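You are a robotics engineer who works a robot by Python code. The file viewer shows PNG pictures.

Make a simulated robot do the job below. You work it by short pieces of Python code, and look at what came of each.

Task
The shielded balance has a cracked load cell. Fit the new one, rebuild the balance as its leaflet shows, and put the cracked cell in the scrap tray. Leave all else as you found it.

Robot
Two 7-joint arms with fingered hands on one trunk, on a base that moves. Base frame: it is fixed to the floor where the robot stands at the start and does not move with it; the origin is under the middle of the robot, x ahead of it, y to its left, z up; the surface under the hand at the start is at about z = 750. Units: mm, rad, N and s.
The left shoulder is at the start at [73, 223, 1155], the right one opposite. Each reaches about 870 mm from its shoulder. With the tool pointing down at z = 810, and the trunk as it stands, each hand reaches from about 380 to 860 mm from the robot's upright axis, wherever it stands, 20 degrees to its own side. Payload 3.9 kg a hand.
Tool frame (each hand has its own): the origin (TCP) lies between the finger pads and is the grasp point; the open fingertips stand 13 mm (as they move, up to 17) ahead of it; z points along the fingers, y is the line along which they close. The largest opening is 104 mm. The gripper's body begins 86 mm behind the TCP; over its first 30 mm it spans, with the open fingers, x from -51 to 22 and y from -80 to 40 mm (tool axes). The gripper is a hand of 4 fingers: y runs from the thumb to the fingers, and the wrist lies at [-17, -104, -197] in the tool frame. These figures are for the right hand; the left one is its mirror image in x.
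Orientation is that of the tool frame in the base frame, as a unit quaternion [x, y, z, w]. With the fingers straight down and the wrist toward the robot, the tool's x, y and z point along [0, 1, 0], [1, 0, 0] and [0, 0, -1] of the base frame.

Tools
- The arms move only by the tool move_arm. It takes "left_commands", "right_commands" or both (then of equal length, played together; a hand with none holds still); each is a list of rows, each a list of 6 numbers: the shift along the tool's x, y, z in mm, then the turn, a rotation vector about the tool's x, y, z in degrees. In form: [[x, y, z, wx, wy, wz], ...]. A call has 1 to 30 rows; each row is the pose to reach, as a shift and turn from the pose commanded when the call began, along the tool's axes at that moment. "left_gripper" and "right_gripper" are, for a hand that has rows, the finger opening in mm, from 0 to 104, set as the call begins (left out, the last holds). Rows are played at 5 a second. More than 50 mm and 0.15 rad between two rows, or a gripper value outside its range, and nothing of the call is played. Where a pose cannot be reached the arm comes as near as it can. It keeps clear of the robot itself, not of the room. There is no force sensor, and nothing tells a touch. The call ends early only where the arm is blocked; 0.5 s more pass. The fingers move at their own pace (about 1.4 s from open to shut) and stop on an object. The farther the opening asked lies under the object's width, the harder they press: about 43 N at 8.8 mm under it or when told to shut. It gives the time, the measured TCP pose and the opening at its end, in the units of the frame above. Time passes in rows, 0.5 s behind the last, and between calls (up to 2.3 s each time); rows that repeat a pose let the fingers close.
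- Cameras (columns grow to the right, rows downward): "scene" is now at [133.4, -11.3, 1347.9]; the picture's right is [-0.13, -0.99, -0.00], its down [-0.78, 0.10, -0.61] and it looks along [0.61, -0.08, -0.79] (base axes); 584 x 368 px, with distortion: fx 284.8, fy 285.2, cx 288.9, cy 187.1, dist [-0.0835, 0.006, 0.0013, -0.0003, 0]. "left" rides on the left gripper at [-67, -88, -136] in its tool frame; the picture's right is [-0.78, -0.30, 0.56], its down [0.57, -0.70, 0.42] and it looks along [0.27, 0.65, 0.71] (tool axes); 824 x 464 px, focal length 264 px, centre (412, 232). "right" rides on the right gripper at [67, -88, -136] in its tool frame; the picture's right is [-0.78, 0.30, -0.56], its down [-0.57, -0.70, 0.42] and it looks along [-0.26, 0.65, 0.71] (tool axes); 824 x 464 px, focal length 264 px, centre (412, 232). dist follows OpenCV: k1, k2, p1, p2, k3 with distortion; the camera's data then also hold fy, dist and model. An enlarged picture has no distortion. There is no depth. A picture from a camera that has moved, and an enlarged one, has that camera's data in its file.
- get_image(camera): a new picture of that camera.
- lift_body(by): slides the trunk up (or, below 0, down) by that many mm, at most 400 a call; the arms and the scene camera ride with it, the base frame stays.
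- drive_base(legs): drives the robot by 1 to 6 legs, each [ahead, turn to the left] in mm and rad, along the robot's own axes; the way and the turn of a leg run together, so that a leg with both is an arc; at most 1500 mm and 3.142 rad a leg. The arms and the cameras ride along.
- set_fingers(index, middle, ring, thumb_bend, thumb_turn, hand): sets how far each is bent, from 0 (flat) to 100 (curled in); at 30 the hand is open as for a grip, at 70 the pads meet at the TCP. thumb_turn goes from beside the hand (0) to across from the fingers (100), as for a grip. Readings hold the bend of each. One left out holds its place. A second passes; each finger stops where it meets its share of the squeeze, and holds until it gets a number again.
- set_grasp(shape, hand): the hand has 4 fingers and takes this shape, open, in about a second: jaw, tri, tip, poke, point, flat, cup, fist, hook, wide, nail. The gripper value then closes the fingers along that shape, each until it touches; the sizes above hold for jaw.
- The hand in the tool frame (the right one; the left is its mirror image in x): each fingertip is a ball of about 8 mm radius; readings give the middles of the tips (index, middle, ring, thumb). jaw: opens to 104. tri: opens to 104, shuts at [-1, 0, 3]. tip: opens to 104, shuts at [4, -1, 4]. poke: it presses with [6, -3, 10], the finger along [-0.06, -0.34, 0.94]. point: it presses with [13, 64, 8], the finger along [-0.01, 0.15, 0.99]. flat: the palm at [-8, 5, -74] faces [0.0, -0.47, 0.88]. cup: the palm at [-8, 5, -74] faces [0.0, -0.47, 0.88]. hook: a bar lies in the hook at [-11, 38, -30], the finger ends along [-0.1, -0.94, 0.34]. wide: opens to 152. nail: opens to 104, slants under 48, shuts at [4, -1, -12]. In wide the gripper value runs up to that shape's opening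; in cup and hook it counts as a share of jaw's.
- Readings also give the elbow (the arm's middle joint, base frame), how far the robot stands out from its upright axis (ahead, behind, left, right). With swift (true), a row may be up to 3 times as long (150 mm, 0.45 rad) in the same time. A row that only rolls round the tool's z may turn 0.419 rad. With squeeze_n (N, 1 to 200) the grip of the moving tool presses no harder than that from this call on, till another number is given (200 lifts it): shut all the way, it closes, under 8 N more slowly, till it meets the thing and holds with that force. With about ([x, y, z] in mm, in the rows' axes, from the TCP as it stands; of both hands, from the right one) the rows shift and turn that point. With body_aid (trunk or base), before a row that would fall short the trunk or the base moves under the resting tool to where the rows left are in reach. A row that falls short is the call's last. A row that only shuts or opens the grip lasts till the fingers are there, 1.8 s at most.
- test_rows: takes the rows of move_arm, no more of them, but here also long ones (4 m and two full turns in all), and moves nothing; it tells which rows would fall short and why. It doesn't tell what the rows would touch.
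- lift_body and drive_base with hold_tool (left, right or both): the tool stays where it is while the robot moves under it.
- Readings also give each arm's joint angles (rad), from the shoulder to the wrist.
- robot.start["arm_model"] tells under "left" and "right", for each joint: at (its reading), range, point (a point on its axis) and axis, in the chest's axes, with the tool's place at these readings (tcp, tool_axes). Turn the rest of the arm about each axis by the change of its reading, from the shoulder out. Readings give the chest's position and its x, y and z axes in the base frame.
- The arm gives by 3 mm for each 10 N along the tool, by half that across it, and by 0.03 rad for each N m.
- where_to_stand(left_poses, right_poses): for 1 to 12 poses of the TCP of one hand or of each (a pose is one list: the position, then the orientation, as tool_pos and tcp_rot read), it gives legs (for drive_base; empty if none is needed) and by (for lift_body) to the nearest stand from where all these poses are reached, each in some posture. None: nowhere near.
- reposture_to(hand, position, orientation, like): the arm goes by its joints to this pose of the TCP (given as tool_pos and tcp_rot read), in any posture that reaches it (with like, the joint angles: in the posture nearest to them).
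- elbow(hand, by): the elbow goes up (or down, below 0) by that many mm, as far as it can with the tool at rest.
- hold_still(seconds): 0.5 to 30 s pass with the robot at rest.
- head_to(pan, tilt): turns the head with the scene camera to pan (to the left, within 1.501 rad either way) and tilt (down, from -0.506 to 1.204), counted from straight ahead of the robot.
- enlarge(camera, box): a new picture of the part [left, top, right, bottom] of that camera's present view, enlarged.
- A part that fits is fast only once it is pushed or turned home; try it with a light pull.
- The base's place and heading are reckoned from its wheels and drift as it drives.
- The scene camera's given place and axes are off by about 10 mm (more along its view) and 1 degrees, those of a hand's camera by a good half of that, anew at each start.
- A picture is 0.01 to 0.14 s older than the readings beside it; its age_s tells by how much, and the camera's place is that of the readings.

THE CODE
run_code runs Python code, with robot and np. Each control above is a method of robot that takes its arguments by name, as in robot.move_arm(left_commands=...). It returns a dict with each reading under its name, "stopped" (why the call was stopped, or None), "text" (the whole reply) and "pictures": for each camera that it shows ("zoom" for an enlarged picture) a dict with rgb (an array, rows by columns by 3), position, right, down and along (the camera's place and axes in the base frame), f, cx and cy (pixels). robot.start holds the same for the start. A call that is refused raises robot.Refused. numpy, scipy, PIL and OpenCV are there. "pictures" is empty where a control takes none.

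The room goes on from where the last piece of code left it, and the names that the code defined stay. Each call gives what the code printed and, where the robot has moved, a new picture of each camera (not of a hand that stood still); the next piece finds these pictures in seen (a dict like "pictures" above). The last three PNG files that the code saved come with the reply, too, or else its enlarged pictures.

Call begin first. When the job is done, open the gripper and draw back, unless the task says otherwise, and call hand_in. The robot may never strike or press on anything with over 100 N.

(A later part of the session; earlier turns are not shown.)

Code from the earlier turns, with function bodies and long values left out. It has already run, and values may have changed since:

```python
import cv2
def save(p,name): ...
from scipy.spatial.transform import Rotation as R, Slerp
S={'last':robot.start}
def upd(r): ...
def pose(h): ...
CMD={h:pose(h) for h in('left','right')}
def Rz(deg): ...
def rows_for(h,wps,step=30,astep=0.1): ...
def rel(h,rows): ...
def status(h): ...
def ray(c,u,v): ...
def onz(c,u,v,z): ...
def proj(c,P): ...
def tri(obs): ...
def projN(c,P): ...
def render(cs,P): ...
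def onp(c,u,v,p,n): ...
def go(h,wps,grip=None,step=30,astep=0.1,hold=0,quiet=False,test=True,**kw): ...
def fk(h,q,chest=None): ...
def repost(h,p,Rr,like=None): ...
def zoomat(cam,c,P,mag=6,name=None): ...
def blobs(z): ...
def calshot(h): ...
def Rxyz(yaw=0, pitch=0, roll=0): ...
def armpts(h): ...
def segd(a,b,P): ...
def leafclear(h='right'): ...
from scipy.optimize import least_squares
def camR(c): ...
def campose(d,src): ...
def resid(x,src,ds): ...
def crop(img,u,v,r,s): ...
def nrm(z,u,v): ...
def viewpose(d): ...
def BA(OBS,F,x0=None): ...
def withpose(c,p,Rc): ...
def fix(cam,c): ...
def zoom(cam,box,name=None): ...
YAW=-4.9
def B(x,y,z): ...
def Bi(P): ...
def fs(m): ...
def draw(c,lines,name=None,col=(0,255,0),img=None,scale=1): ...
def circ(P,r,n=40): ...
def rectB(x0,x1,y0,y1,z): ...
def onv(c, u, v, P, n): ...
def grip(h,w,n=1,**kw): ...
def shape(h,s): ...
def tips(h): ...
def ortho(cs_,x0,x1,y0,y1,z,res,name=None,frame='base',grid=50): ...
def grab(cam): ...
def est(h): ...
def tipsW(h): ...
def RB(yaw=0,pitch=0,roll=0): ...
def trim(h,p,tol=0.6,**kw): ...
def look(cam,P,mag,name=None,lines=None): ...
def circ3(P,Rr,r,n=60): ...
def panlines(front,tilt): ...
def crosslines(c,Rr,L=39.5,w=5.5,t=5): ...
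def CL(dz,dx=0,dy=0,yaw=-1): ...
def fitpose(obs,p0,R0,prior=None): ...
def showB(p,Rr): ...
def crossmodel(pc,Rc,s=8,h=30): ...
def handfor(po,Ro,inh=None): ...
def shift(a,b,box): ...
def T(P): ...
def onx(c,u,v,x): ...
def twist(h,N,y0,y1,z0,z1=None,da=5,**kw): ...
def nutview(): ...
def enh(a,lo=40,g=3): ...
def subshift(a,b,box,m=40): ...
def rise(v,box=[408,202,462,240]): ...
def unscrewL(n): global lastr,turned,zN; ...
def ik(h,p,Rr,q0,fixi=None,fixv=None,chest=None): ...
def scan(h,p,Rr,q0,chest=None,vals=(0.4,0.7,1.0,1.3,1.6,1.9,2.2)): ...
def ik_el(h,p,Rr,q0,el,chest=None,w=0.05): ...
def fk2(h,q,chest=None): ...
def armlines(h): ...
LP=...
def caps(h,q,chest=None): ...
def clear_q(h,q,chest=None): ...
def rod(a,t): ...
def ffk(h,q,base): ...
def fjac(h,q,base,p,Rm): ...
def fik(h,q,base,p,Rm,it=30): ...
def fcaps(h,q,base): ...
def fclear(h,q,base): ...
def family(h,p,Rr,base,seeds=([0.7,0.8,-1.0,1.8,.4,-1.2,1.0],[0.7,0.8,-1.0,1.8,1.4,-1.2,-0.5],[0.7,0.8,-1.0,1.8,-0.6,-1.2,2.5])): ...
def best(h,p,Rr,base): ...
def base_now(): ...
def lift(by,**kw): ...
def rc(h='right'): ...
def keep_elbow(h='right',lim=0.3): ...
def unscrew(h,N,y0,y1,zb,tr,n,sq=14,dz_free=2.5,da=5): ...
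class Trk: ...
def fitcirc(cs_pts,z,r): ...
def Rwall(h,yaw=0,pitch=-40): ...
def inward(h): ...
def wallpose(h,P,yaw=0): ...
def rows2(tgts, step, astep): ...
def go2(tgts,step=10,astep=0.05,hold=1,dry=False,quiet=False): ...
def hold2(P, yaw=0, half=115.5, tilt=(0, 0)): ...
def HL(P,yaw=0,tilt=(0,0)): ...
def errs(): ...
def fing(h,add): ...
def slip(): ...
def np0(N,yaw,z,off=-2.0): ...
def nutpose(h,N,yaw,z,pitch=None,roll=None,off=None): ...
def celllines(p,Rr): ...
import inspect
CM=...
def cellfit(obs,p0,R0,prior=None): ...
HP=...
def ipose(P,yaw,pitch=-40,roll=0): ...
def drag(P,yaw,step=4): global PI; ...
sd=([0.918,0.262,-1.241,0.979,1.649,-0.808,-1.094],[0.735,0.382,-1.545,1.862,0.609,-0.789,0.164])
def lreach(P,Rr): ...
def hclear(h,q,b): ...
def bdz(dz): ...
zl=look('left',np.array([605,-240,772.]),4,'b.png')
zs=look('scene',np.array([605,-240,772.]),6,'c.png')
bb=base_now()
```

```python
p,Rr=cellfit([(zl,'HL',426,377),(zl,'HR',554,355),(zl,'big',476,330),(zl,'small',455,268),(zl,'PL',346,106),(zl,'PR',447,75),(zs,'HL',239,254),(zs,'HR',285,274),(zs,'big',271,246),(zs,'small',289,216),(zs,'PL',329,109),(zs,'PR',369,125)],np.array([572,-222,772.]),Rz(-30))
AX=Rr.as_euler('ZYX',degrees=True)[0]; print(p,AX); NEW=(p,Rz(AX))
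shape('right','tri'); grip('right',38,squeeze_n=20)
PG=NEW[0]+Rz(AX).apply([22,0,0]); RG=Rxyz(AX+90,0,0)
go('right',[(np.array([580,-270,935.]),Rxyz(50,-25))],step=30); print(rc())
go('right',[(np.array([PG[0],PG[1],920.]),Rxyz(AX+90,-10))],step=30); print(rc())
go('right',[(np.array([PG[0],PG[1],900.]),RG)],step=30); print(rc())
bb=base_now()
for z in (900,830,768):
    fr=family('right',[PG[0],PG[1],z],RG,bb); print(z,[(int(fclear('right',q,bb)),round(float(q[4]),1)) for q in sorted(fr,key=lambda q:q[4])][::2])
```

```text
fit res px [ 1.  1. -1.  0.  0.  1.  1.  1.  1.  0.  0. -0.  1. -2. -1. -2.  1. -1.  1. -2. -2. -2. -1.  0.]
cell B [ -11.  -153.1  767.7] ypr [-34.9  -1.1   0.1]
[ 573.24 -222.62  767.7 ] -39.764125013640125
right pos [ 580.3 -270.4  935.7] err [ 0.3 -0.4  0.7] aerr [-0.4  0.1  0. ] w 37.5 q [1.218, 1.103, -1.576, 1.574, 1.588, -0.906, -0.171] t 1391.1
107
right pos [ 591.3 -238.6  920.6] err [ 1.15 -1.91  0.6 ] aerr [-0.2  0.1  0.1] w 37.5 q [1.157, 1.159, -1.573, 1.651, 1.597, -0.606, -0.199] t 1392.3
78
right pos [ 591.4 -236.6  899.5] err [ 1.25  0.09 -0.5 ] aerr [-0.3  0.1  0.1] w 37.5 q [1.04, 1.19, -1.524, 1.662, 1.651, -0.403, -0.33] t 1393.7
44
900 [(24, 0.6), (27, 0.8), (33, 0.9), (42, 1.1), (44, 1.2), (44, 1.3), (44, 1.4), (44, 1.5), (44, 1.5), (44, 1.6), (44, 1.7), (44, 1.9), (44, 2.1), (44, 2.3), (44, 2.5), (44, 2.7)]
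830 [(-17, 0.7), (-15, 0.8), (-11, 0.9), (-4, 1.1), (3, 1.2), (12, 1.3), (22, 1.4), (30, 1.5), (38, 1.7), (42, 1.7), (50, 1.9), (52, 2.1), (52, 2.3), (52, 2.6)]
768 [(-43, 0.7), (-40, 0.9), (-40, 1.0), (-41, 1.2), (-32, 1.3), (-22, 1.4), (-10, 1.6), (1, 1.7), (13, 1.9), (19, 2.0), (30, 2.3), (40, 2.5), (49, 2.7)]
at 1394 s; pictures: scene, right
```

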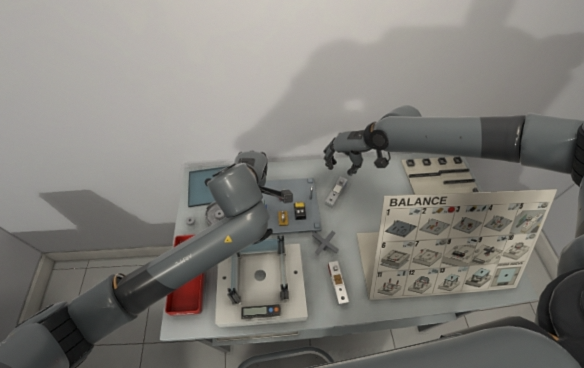

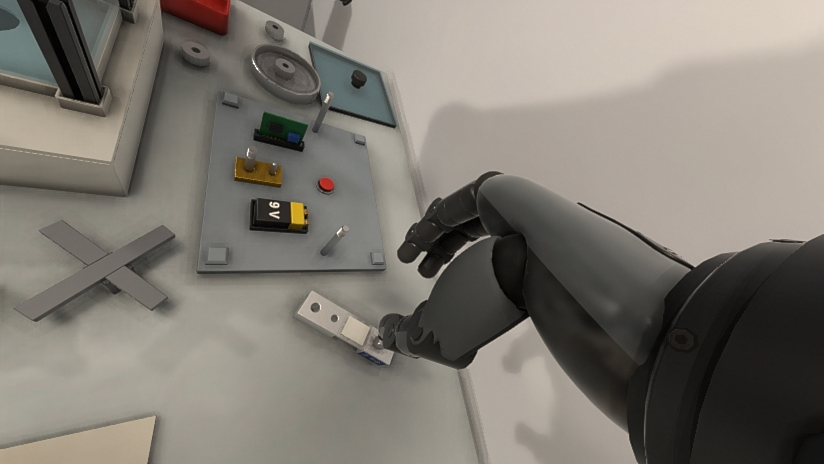

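```python
def rcs(h='right'):
    q=np.array(S[h+'_joint angles']); return [(n,int(segd(a,bb,LP)-r)) for n,a,bb,r in fcaps(h,q,base_now())]
print(rcs(),S['right_elbow'])
r=upd(robot.elbow(hand='right',by=90)); print(rcs(),S['right_elbow'],S['right_joint angles'])
go('right',[(np.array([PG[0],PG[1],870.]),RG)],step=15); print(rcs(),S['right_elbow'])
```

```text
[('upper', 242), ('elb', 159), ('fore', 83), ('barrel', 84), ('wrist', 102), ('palm', 115), ('cam', 44)] [262.2, -446.0, 1288.9]
[('upper', 295), ('elb', 215), ('fore', 115), ('barrel', 101), ('wrist', 102), ('palm', 116), ('cam', 44)] [318.4, -395.5, 1360.4] [1.524, 1.051, -2.122, 1.552, 2.573, -0.216, -0.925]
right pos [ 589.6 -237.5  868.9] err [-0.55 -0.81 -1.1 ] aerr [-0.3  0.2 -0.2] w 37.5 q [1.395, 1.033, -2.025, 1.506, 2.428, -0.208, -0.852] t 1396.2
[('upper', 266), ('elb', 183), ('fore', 92), ('barrel', 89), ('wrist', 90), ('palm', 117), ('cam', 39)] [317.9, -399.3, 1332.0]
at 1396 s; pictures: scene, right
```

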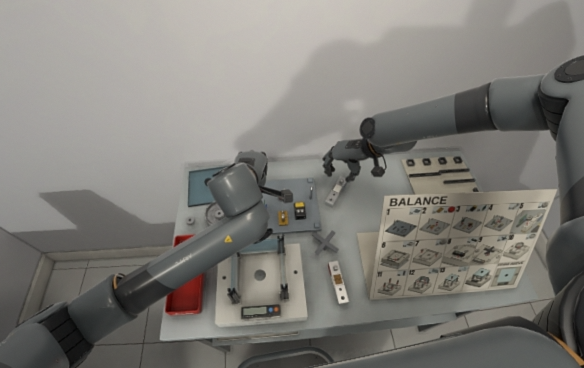

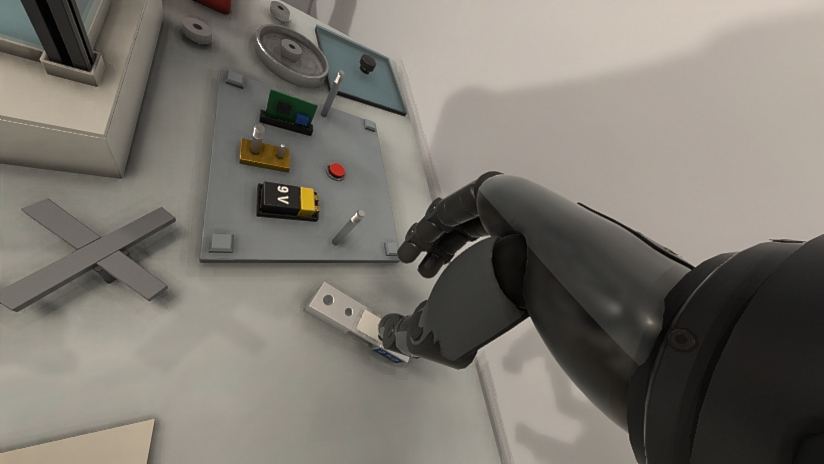

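```python
def elbup(q5=2.55):
    for k in range(3):
        if S['right_joint angles'][4]>=q5: break
        upd(robot.elbow(hand='right',by=12))
for z in (845,825,805):
    elbup()
    go('right',[(np.array([PG[0],PG[1],z]),RG)],step=10,quiet=True); print(z,rcs(),S['right_joint angles'])
    assert rc()>25
elbup(); print(rcs(),S['right_joint angles'])
status('right')
NEW=(np.array([*NEW[0][:2],771.5]),NEW[1])
zr=look('right',NEW[0],3,'a.png',celllines(*NEW)); zl=look('left',np.array([595,-240,790.]),3,'b.png',celllines(*NEW)); zs=look('scene',np.array([480,-270,980.]),2.5,'c.png')
```

```text
845 [('upper', 247), ('elb', 164), ('fore', 87), ('barrel', 81), ('wrist', 83), ('palm', 122), ('cam', 46)] [1.347, 0.965, -2.021, 1.393, 2.623, -0.22, -1.051]
825 [('upper', 226), ('elb', 141), ('fore', 72), ('barrel', 79), ('wrist', 81), ('palm', 129), ('cam', 55)] [1.243, 0.944, -1.93, 1.342, 2.501, -0.227, -0.998]
805 [('upper', 212), ('elb', 128), ('fore', 69), ('barrel', 81), ('wrist', 82), ('palm', 138), ('cam', 65)] [1.218, 0.887, -1.937, 1.248, 2.651, -0.248, -1.147]
[('upper', 212), ('elb', 128), ('fore', 69), ('barrel', 81), ('wrist', 82), ('palm', 138), ('cam', 65)] [1.218, 0.887, -1.937, 1.248, 2.651, -0.248, -1.147]
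right pos [ 590.2 -237.7  804.8] err [ 0.05 -1.01 -0.2 ] aerr [-0.2  0.5 -0. ] w 37.5 q [1.218, 0.887, -1.937, 1.248, 2.651, -0.248, -1.147] t 1401.5
at 1401 s; pictures: scene, right, a.png, b.png, c.png
```

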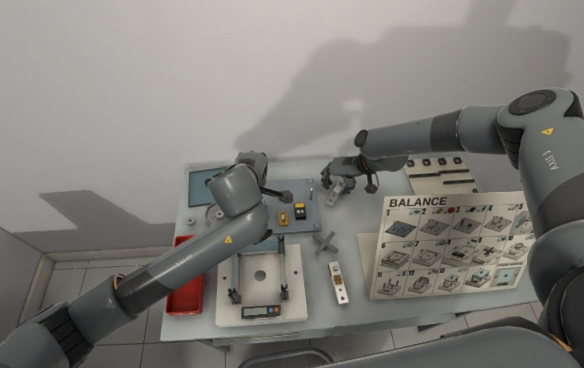

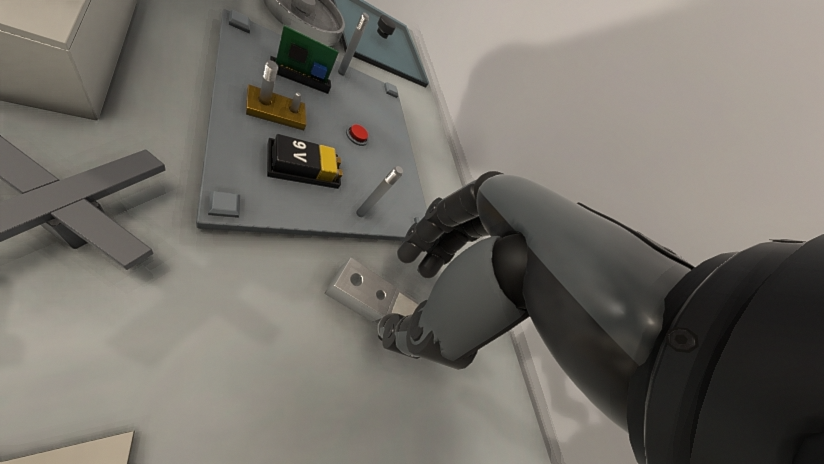

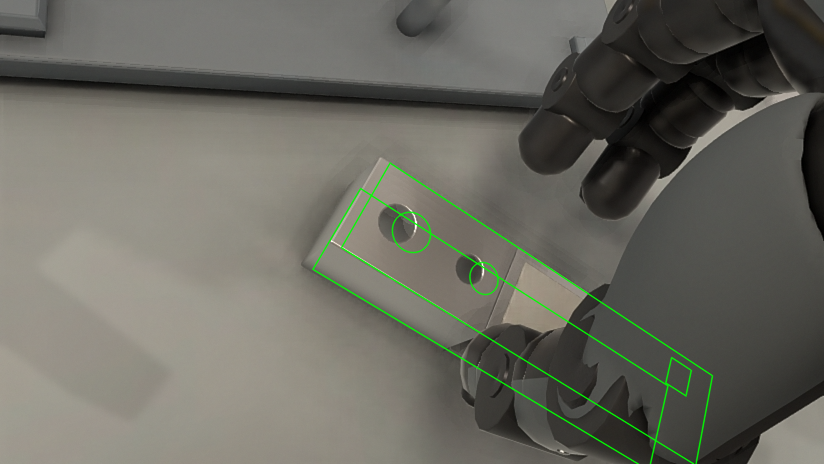

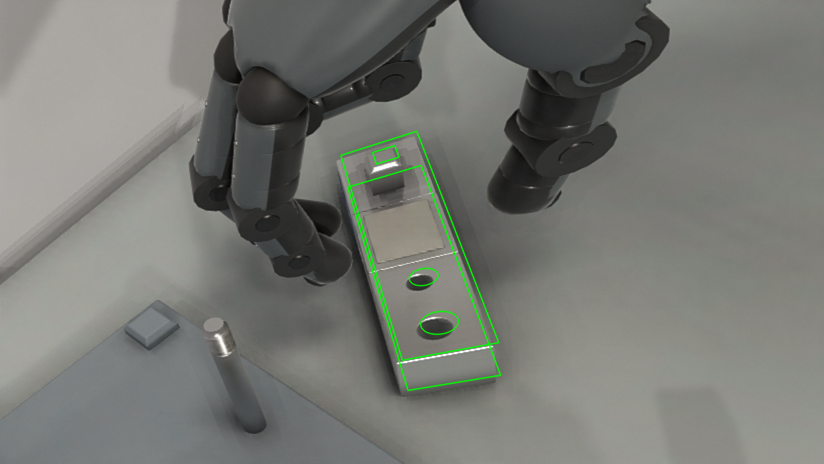

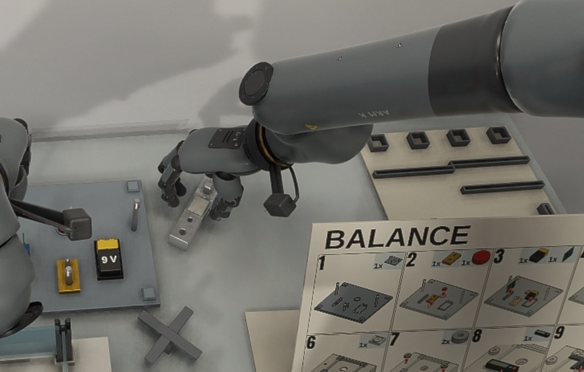

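```python
for k,uv in (('HL',(381,158)),('HR',(332,241)),('big',(398,222)),('small',(470,268))): print(k,onz(zr,*uv,771.5).round(1))
print(tri([(zr,398,222),(zl,435,327)]),tri([(zr,470,268),(zl,419,282)]))
hb=onz(zr,398,222,771.5); print('est',est('right')[0],'cmd',CMD['right'][0])
PG=hb+Rz(AX).apply([22.5,0,0]); print(PG)
for z in (788,778):
    elbup()
    go('right',[(np.array([PG[0],PG[1],z]),RG)],step=6,hold=1,quiet=True); print(z,rcs(),S['right_joint angles'],est('right')[0])
    assert rc()>25
zr=look('right',NEW[0],3,'a.png'); zl=look('left',np.array([595,-240,780.]),4,'b.png')
```

```text
HL [ 569.2 -203.1  771.5]
HR [ 553.3 -222.1  771.5]
big [ 570.2 -219.7  771.5]
small [ 586.9 -233.5  771.5]
(array([ 571.14, -219.76,  772.48]), array([1.26, 1.26])) (array([ 588.07, -233.55,  771.96]), array([1.28, 1.28]))
est [ 590.1  -237.32  804.27] cmd [ 590.15 -236.69  805.  ]
[ 587.52 -234.08  771.5 ]
788 [('upper', 196), ('elb', 109), ('fore', 53), ('barrel', 78), ('wrist', 82), ('palm', 143), ('cam', 71)] [1.157, 0.871, -1.878, 1.232, 2.538, -0.237, -1.082] [ 586.84 -233.98  787.05]
778 [('upper', 190), ('elb', 105), ('fore', 57), ('barrel', 84), ('wrist', 85), ('palm', 149), ('cam', 76)] [1.173, 0.82, -1.93, 1.143, 2.766, -0.264, -1.272] [ 588.54 -235.09  777.44]
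at 1404 s; pictures: scene, right, a.png, b.png
```

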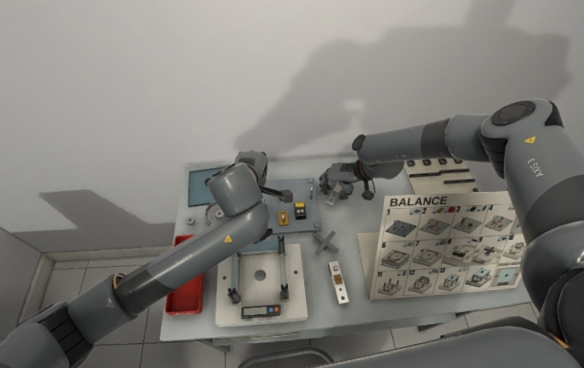

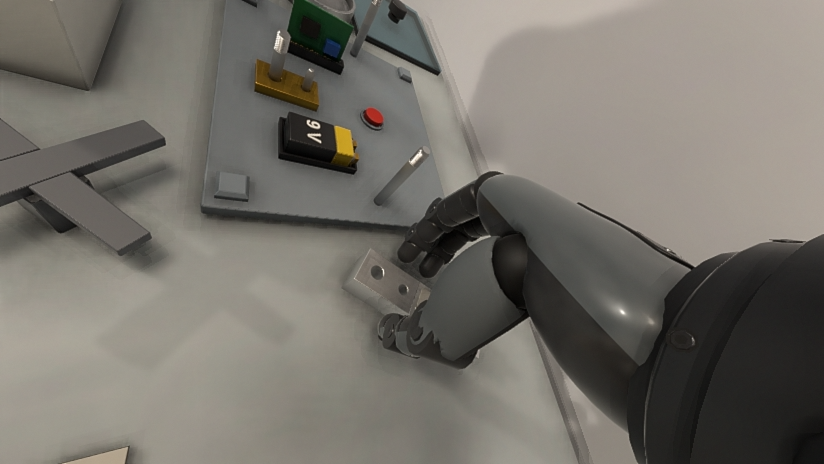

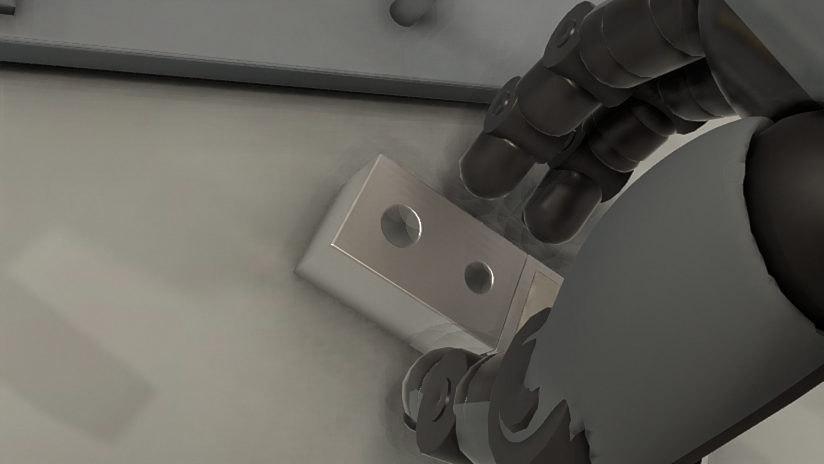

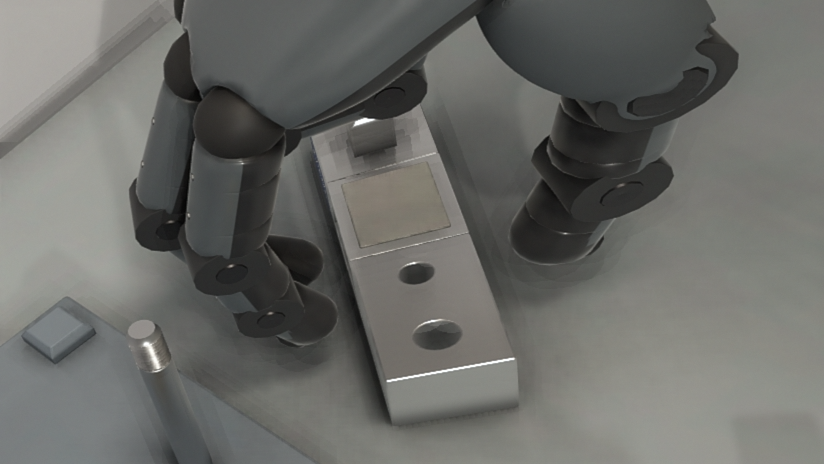

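```python
PG=hb+Rz(AX).apply([20.5,0.5,0])
go('right',[(np.array([PG[0],PG[1],768.5]),RG)],step=4,hold=1); print(rcs(),est('right')[0])
grip('right',0,squeeze_n=20); status('right'); print(np.array(S['right_fingertips']))
REFN={}; REFN['table']=look('right',np.array([575,-223,771.5]),3,'a.png'); REFN['est_t']=est('right')
go('right',[(np.array([PG[0],PG[1],790]),RG)],step=4,hold=1); print(rcs(),est('right')[0])
zr=look('right',np.array([575,-223,793.]),3,'b.png'); zl=look('left',np.array([595,-240,790.]),4,'c.png')
```

```text
right pos [ 584.8 -233.   767. ] err [-1.5  -0.58 -1.5 ] aerr [-0.2  0.4 -0. ] w 37.5 q [1.119, 0.81, -1.874, 1.127, 2.669, -0.258, -1.222] t 1405.1
[('upper', 181), ('elb', 93), ('fore', 46), ('barrel', 85), ('wrist', 87), ('palm', 152), ('cam', 79)] [ 585.15 -232.16  767.35]
right pos [ 585.  -233.3  767.2] err [-1.3  -0.88 -1.3 ] aerr [-0.2  0.2 -0.1] w 20.5 q [1.119, 0.81, -1.873, 1.127, 2.669, -0.258, -1.222] t 1406.6
[[  7.2  17.2   3.9]
 [-11.2  17.2   4.2]
 [-29.7  -7.3 -60.6]
 [ -0.4 -19.4   3.3]]
right pos [ 585.  -233.9  790. ] err [-1.3  -1.48  0.  ] aerr [-0.1  0.3 -0.1] w 20.0 q [1.14, 0.892, -1.852, 1.272, 2.416, -0.225, -0.981] t 1408.1
[('upper', 198), ('elb', 109), ('fore', 48), ('barrel', 71), ('wrist', 79), ('palm', 140), ('cam', 67)] [ 585.56 -233.17  789.82]
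at 1408 s; pictures: scene, right, a.png, b.png, c.png
```

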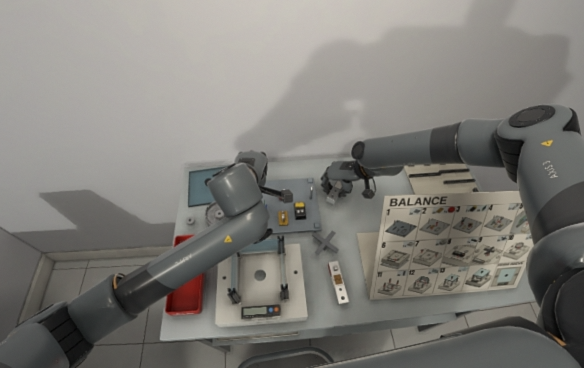

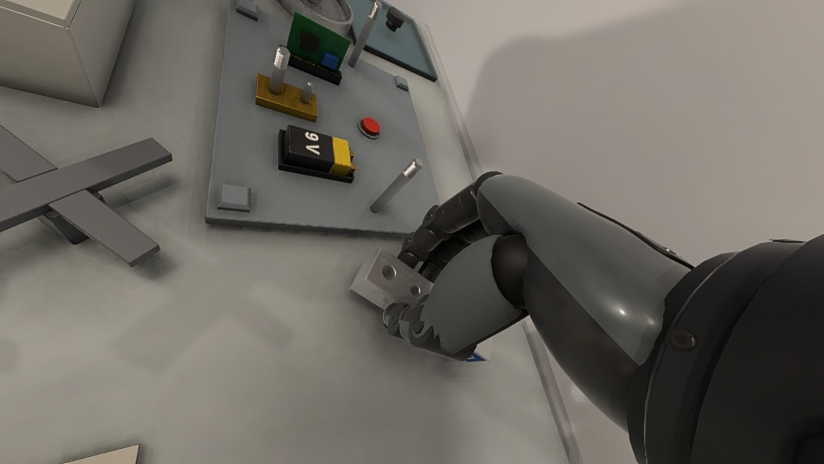

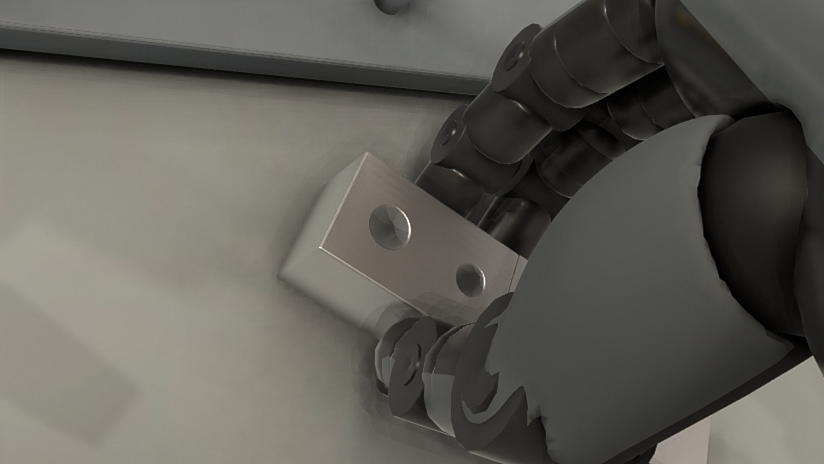

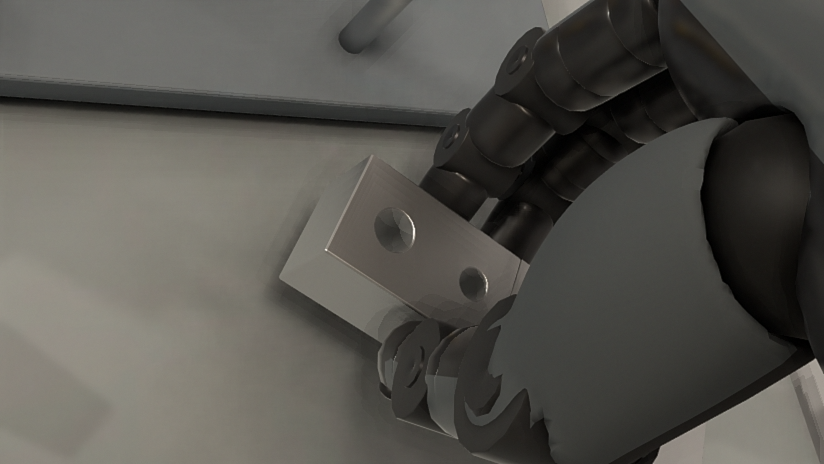

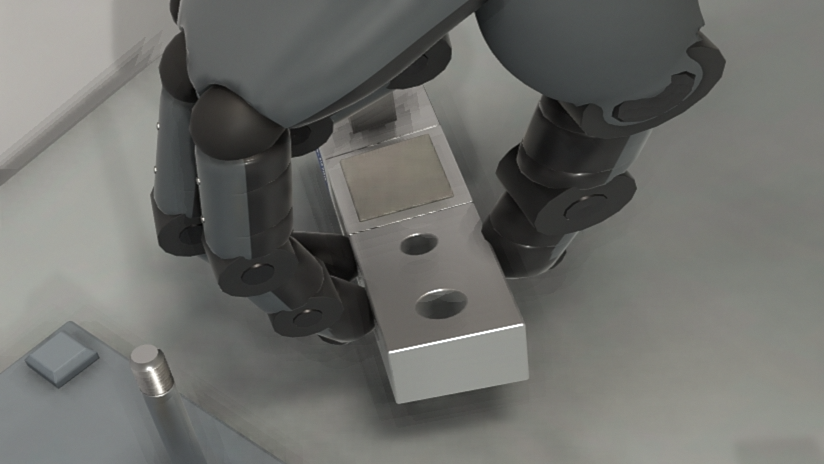

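```python
go('left',[(np.array([610,120,940.]),Rxyz(-45,15))],step=30,hold=1)
for z in (815,840):
    go('right',[(np.array([PG[0],PG[1],z]),RG)],step=10,quiet=True); print(z,rc(),S['right_joint angles'])
go('right',[(np.array([PG[0]+5,PG[1]+10,872]),Rxyz(58,0))],step=10,quiet=True); print(rc(),S['right_joint angles'])
go('right',[(np.array([575,-150,875.]),Rxyz(72,0))],step=15,quiet=True); print(rc(),S['right_joint angles'])
go('right',[(B(-55,0,865),RB(90,0))],step=15,hold=1); print(rc(),S['right_joint angles'])
zr=look('right',B(-65,0,835),2.6,'a.png'); zl=look('left',B(-40,0,830),4,'b.png'); zs=look('scene',B(-60,0,820),6,'c.png')
```

```text
left pos [613.1 122.3 939.4] err [ 3.1  2.3 -0.6] aerr [ 0.1 -0.1 -0.3] w 36.3 q [0.717, 1.028, -1.159, 1.756, 0.902, -0.347, 0.267] t 1410.2
815 55 [1.22, 0.942, -1.916, 1.365, 2.414, -0.202, -0.927]
840 42 [1.309, 0.988, -1.984, 1.454, 2.41, -0.183, -0.873]
44 [1.316, 1.038, -1.883, 1.475, 2.363, -0.337, -0.948]
57 [1.344, 0.934, -1.857, 1.492, 2.344, -0.415, -1.037]
right pos [542.4 -67.3 864. ] err [-0.07 -0.99 -1.  ] aerr [-0.2  0.1  0.2] w 19.4 q [1.356, 0.768, -1.854, 1.492, 2.29, -0.44, -1.072] t 1416.9
100 [1.356, 0.768, -1.854, 1.492, 2.29, -0.44, -1.072]
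at 1417 s; pictures: scene, right, left, a.png, b.png, c.png
```

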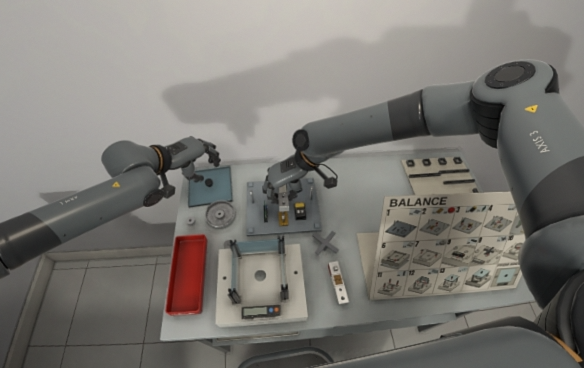

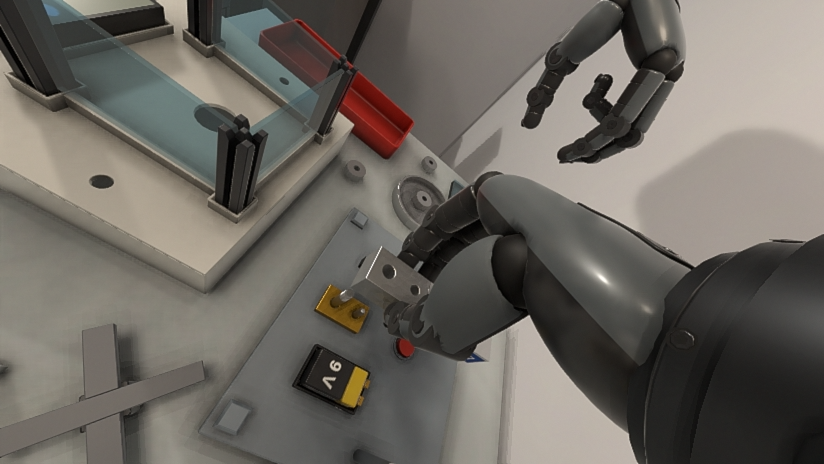

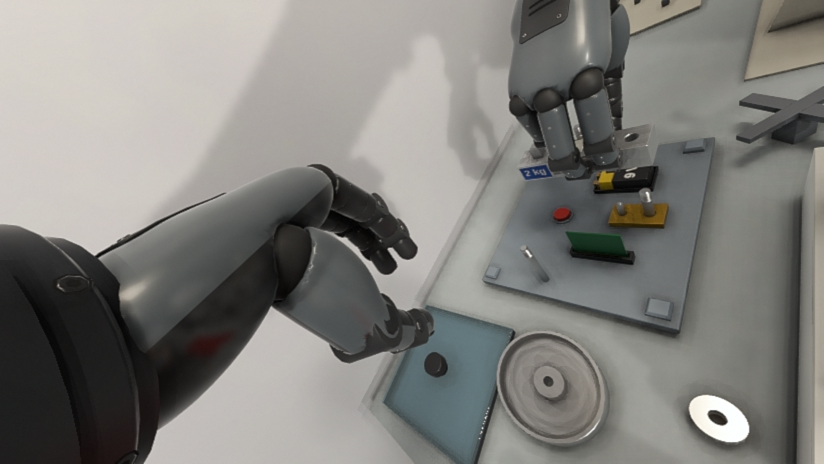

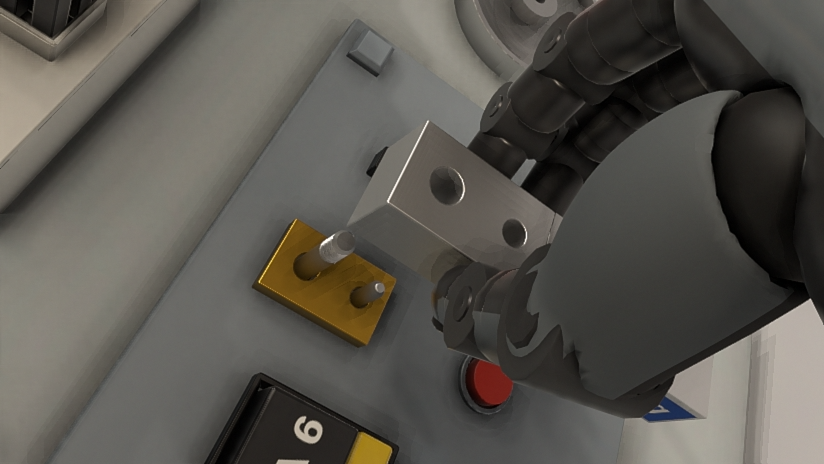

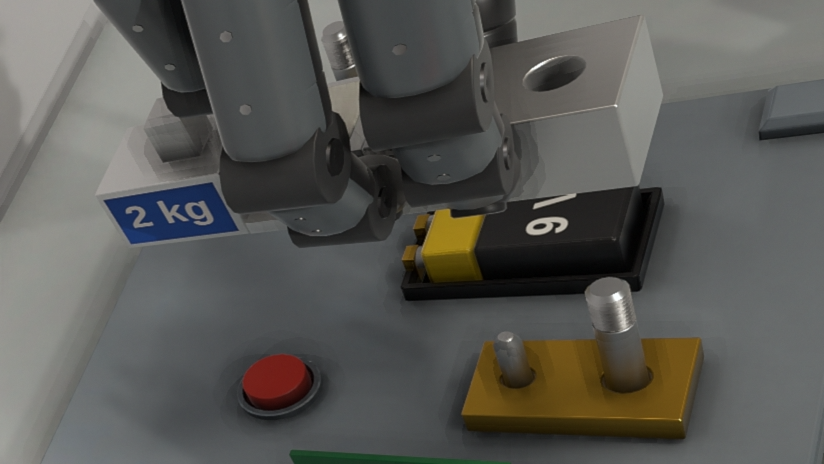

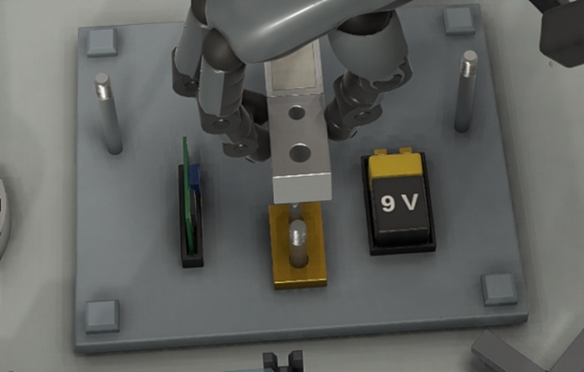

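```python
SM={'st':(0,0,32.3),'sb':(0,0,0),'pt':(22,0,14.8),'pb':(22,0,0)}
def joint(cobs,sobs,p0,R0):
    cams=[]; 
    for o in cobs+sobs:
        if not any(o[0] is c for c in cams): cams.append(o[0])
    ix=lambda c:[i for i,d in enumerate(cams) if d is c][0]
    s0=B(-75.5,-0.9,773.6)
    def f(x):
        Rr=R0*R.from_rotvec(np.radians(x[3:6])); Rs=Rz(YAW+x[9]); T=x[10:].reshape(-1,3)
        o=[proj(c,p0+x[:3]+Rr.apply(CM[k])+T[ix(c)])-[u,v] for c,k,u,v in cobs]+[proj(c,s0+x[6:9]+Rs.apply(SM[k])+T[ix(c)])-[u,v] for c,k,u,v in sobs]
        return np.r_[np.concatenate(o),T.ravel()/1.5,x[9]/0.5]
    s=least_squares(f,np.zeros(10+3*len(cams)),loss='soft_l1',f_scale=2); x=s.x
    n=2*(len(cobs)+len(sobs)); print('res',f(x)[:n].round(0).astype(int).tolist())
    p=p0+x[:3]; Rr=R0*R.from_rotvec(np.radians(x[3:6])); st=s0+x[6:9]
    print('cell B',Bi(p).round(1),'ypr',(Rz(YAW).inv()*Rr).as_euler('ZYX',degrees=True).round(1),'stud B',Bi(st).round(1),'syaw',x[9].round(1),'T',x[10:].round(1))
    for k in ('big','small'):
        for dz in (0,-21):
            P=p+Rr.apply(np.array(CM[k])+[0,0,dz]); Q=st+Rz(YAW+x[9]).apply([CM[k][0],0,0]); print('  ',k,dz,Rz(-YAW).apply(P-Q).round(1),end='')
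    print()
    return p,Rr,st
p,Rr,st=joint([(zr,'HL',428,121),(zr,'HR',388,201),(zr,'HRb',348,225),(zr,'big',447,185),(zr,'small',514,233),(zr,'PR',708,417),
 (zl,'HR',641,15),(zl,'HL',617,106),(zl,'HLb',638,187),(zl,'HRb',663,97),(zl,'big',555,73),(zl,'PL',97,196),(zl,'PLb',132,246),(zl,'PR',135,125),
 (zs,'HL',273,177),(zs,'HR',331,173),(zs,'HLb',275,203),(zs,'HRb',331,199),(zs,'big',300,152),(zs,'small',297,113)],
 [(zr,'st',346,241),(zr,'sb',308,264),(zr,'pt',381,288),(zr,'pb',362,297),(zl,'st',608,288),(zl,'sb',627,378),(zl,'pt',507,338),(zl,'pb',516,377),(zs,'st',297,225)],B(-76,0,868),Rz(YAW))
print(Bi(est('right')[0]))
```

```text
res [0, -1, -1, 0, -1, 0, 1, 1, 2, 1, -1, 0, 3, 1, 1, 0, 0, -3, 0, -1, -2, 3, 2, -3, -1, 0, -4, 3, 1, 0, -1, 0, 0, 0, 0, 0, 0, 1, 0, -1, 0, -1, 1, 1, -1, 0, 0, 0, -1, 2, 0, -2, -1, 1, 1, -2, 0, 0]
cell B [-72.6  -2.3 868.8] ypr [-0.   2.1 -0.3] stud B [-74.3   0.3 773.9] syaw 0.1 T [ 0.5  0.4 -0.6  0.   0.6  0.9 -0.5 -1.1 -0.2]
   big 0 [ 1.7 -2.7 94.9]   big -21 [ 0.9 -2.8 73.9]   small 0 [ 1.6 -2.7 94.1]   small -21 [ 0.9 -2.8 73.1]
[-54.45  -0.68 864.18]
at 1417 s; pictures: none, as the robot has not moved
```

```python
pc,Rc=CMD['right']; INC=(Rc.inv().apply(p-pc),Rc.inv()*Rr); ST=st.copy()
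def cellto(h,dx=0,dy=0,dyaw=0,dp=0):
    return handfor(ST+Rz(YAW).apply([dx,dy,h]),Rz(YAW+dyaw)*R.from_euler('y',dp,degrees=True),INC)
go('right',[cellto(80),cellto(58.5)],step=6,hold=2); print(rc())
zr=look('right',B(-65,0,810),3.2,'a.png'); zl=look('left',B(-40,0,805),4.5,'b.png'); zs=look('scene',B(-60,0,805),6,'c.png')
```

```text
right pos [540.3 -65.1 828.7] err [-0.88 -1.6  -0.55] aerr [-0.2  0.4  0.1] w 19.4 q [1.269, 0.719, -1.836, 1.433, 2.239, -0.386, -1.107] t 1419.0
94
at 1419 s; pictures: scene, right, a.png, b.png, c.png
```

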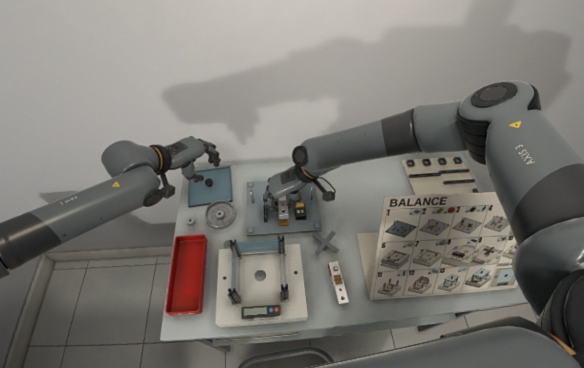

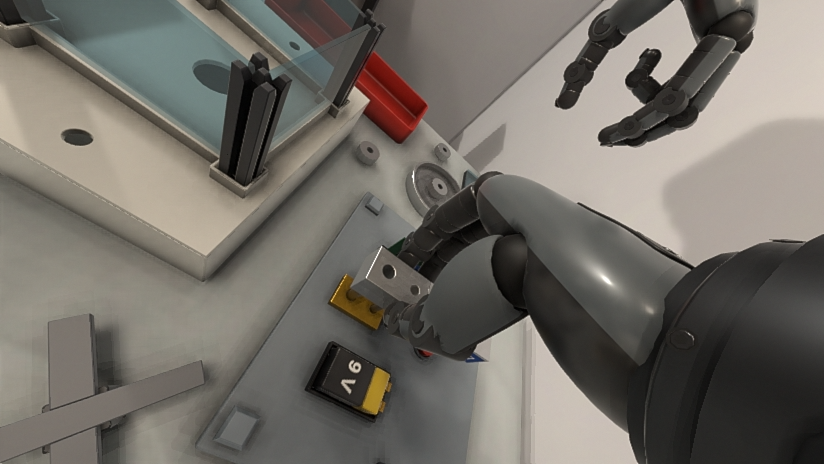

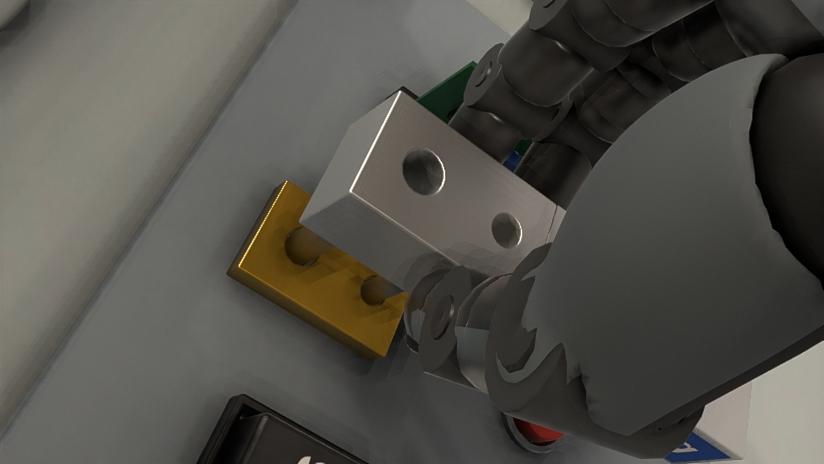

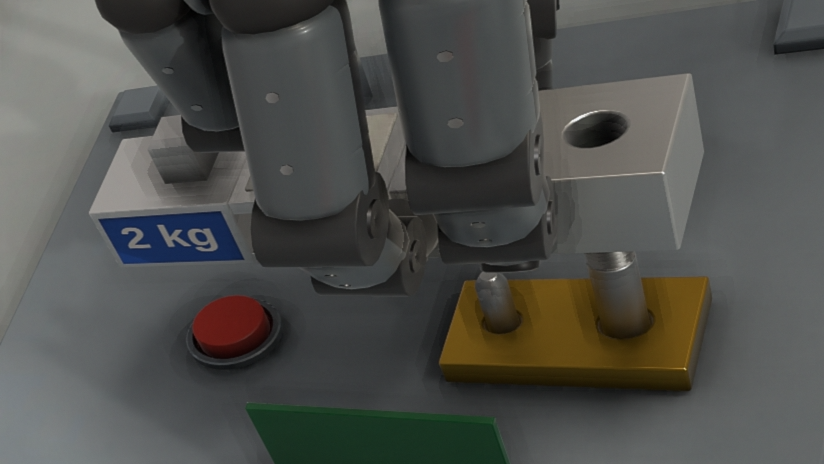

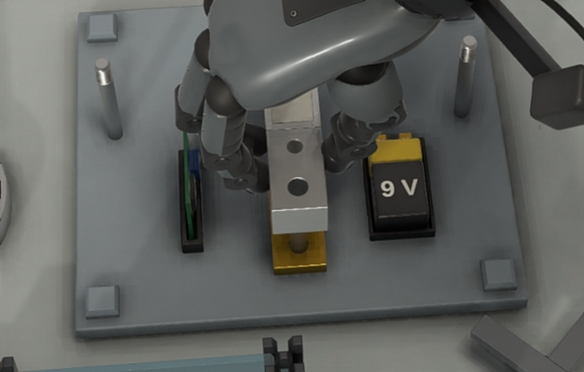

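```python
p,Rr,st=joint([(zr,'HL',400,91),(zr,'HR',351,191),(zr,'HRb',299,221),(zr,'big',423,171),(zr,'small',507,230),(zr,'PR',744,461),
 (zl,'HR',691,73),(zl,'HL',663,172),(zl,'HLb',678,250),(zl,'HRb',704,152),(zl,'big',595,129),(zl,'PL',89,214),(zl,'PLb',121,265),(zl,'PR',123,139),
 (zs,'HL',271,211),(zs,'HR',328,207),(zs,'HLb',273,235),(zs,'HRb',328,230),(zs,'big',298,186),(zs,'small',295,146)],
 [(zr,'sb',305,246),(zr,'pb',377,290),(zl,'sb',625,323),(zl,'pt',489,276),(zl,'pb',502,321),(zs,'sb',299,246)],B(-76,0,832),Rz(YAW))
print(Bi(est('right')[0]),Bi(CMD['right'][0]))
```

```text
res [0, -1, -1, -1, 0, 0, 2, 1, 1, 2, 0, -1, 0, 1, 1, 1, 1, -2, 0, -1, -1, 1, 1, -2, -1, 0, 0, 0, 1, 0, -1, 1, 1, -1, -1, 0, 0, 1, 0, 0, -1, -1, -2, 1, 0, -2, -1, 4, -1, -1, -1, -2]
cell B [-76.8  -0.1 833.6] ypr [-0.1  0.4 -0.1] stud B [-75.4   0.8 775.3] syaw -0.1 T [ 0.2 -0.5 -0.9  0.9  2.1  0.9 -1.2 -1.3  0. ]
   big 0 [-1.4 -0.9 58.3]   big -21 [-1.5 -0.9 37.3]   small 0 [-1.4 -0.9 58.2]   small -21 [-1.5 -0.9 37.2]
[-57.64   1.19 828.77] [-56.52   2.68 829.25]
at 1419 s; pictures: none, as the robot has not moved
```

```python
DX,DY=1.1,0.8
BOXC=[330,220,480,310]
def cshot(): return zoom('right',[320,225,500,326])
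ref=cshot()
def cslip(): 
    c=cshot(); a=cv2.cvtColor(np.ascontiguousarray(ref['rgb']),cv2.COLOR_RGB2GRAY); b=cv2.cvtColor(np.ascontiguousarray(c['rgb']),cv2.COLOR_RGB2GRAY)
    out=[]
    for (x0,y0,x1,y1) in ((225,90,345,270),(400,260,470,330)):
        m=cv2.matchTemplate(b[max(0,y0-30):y1+30,x0-30:x1+30],a[y0:y1,x0:x1],cv2.TM_CCOEFF_NORMED); _,v,_,l=cv2.minMaxLoc(m); out.append((l[0]-30,l[1]-30,round(v,2)))
    return out
save(ref,'a.png')
for h in (57,53,49,45):
    go('right',[cellto(h,DX,DY)],step=2,hold=1,quiet=True); print(h,(Bi(est('right')[0])-Bi(CMD['right'][0])).round(1),cslip(),rc())
zl=look('left',B(-40,0,800),4.5,'b.png'); zs=look('scene',B(-60,0,800),6,'c.png')
```

```text
57 [ 0.7 -1.   0.7] [(0, 0, 0.95), (0, 0, 1.0)] 94
53 [-0.1 -1.2 -1. ] [(0, 0, 0.97), (0, 0, 1.0)] 90
49 [ 0.5 -0.9 -0.9] [(0, 0, 0.94), (0, 0, 0.99)] 87
45 [-0.9 -0.7 -0.9] [(1, 1, 0.93), (0, 0, 0.98)] 85
at 1422 s; pictures: scene, right, a.png, b.png, c.png
```

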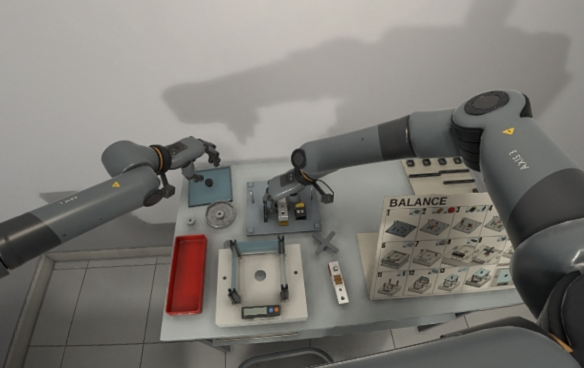

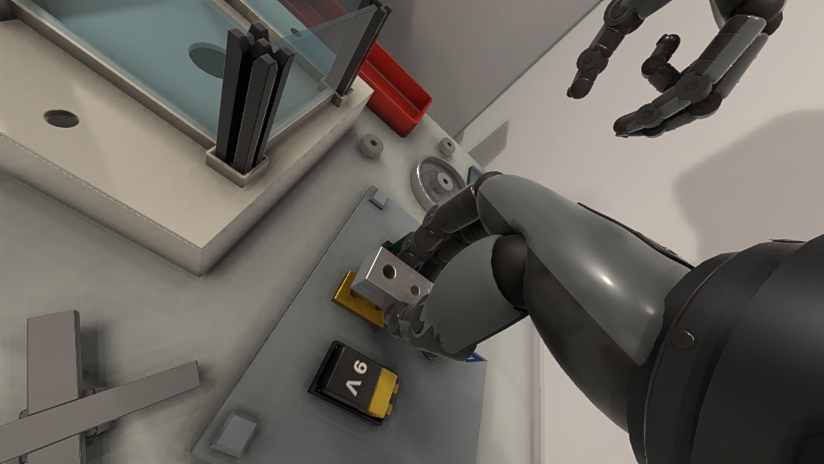

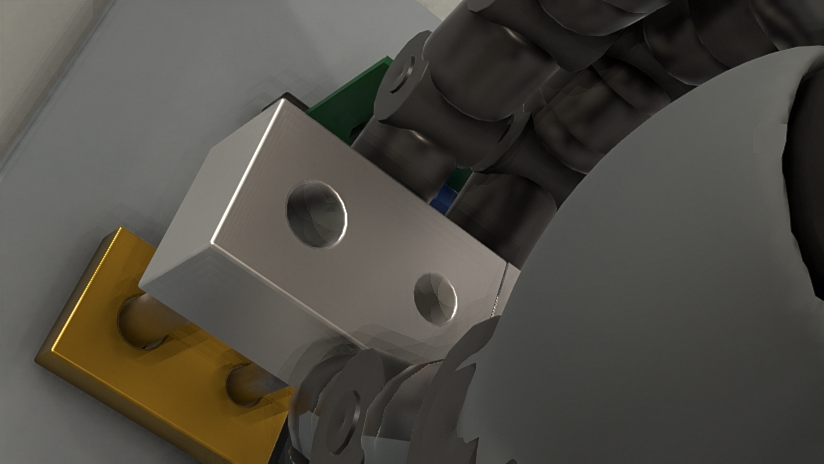

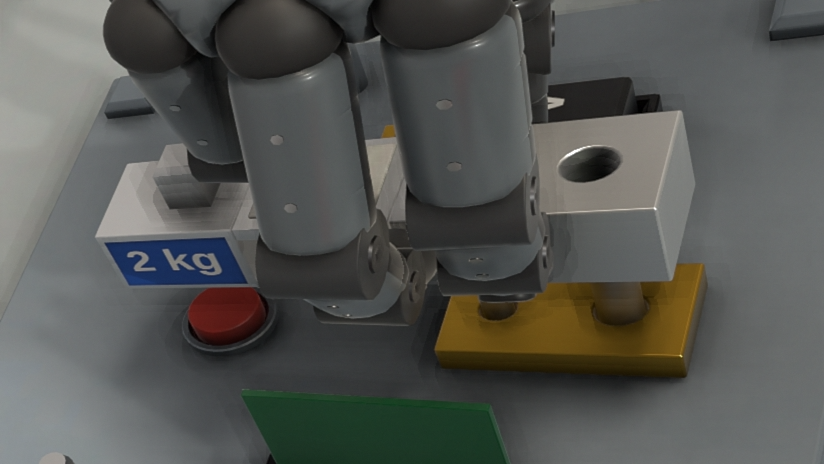

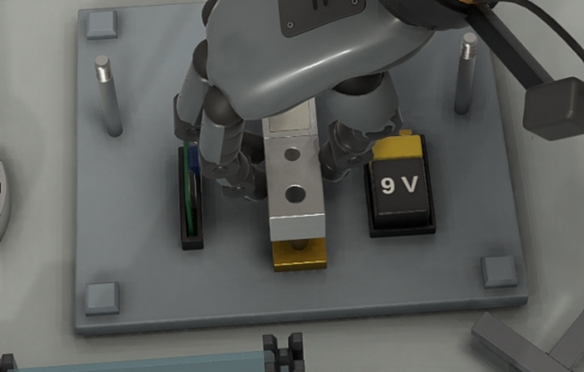

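```python
for h in (40,36,32,28,24,22):
    go('right',[cellto(h,DX,DY-0.2)],step=2,hold=1,quiet=True); e=(Bi(est('right')[0])-Bi(CMD['right'][0])).round(1); s=cslip(); print(h,e,s,rc())
    if abs(s[0][0])+abs(s[0][1])>9 or e[2]>2: break
zr=look('right',B(-65,0,795),3.2,'a.png'); zl=look('left',B(-40,0,790),4.5,'b.png'); zs=look('scene',B(-60,0,795),6,'c.png')
```

```text
40 [-0.3 -0.8  0.9] [(4, 3, 0.9), (2, 2, 0.98)] 84
36 [-0.4 -0.8  2.9] [(16, 2, 0.8), (6, 2, 0.88)] 82
at 1424 s; pictures: scene, right, a.png, b.png, c.png
```

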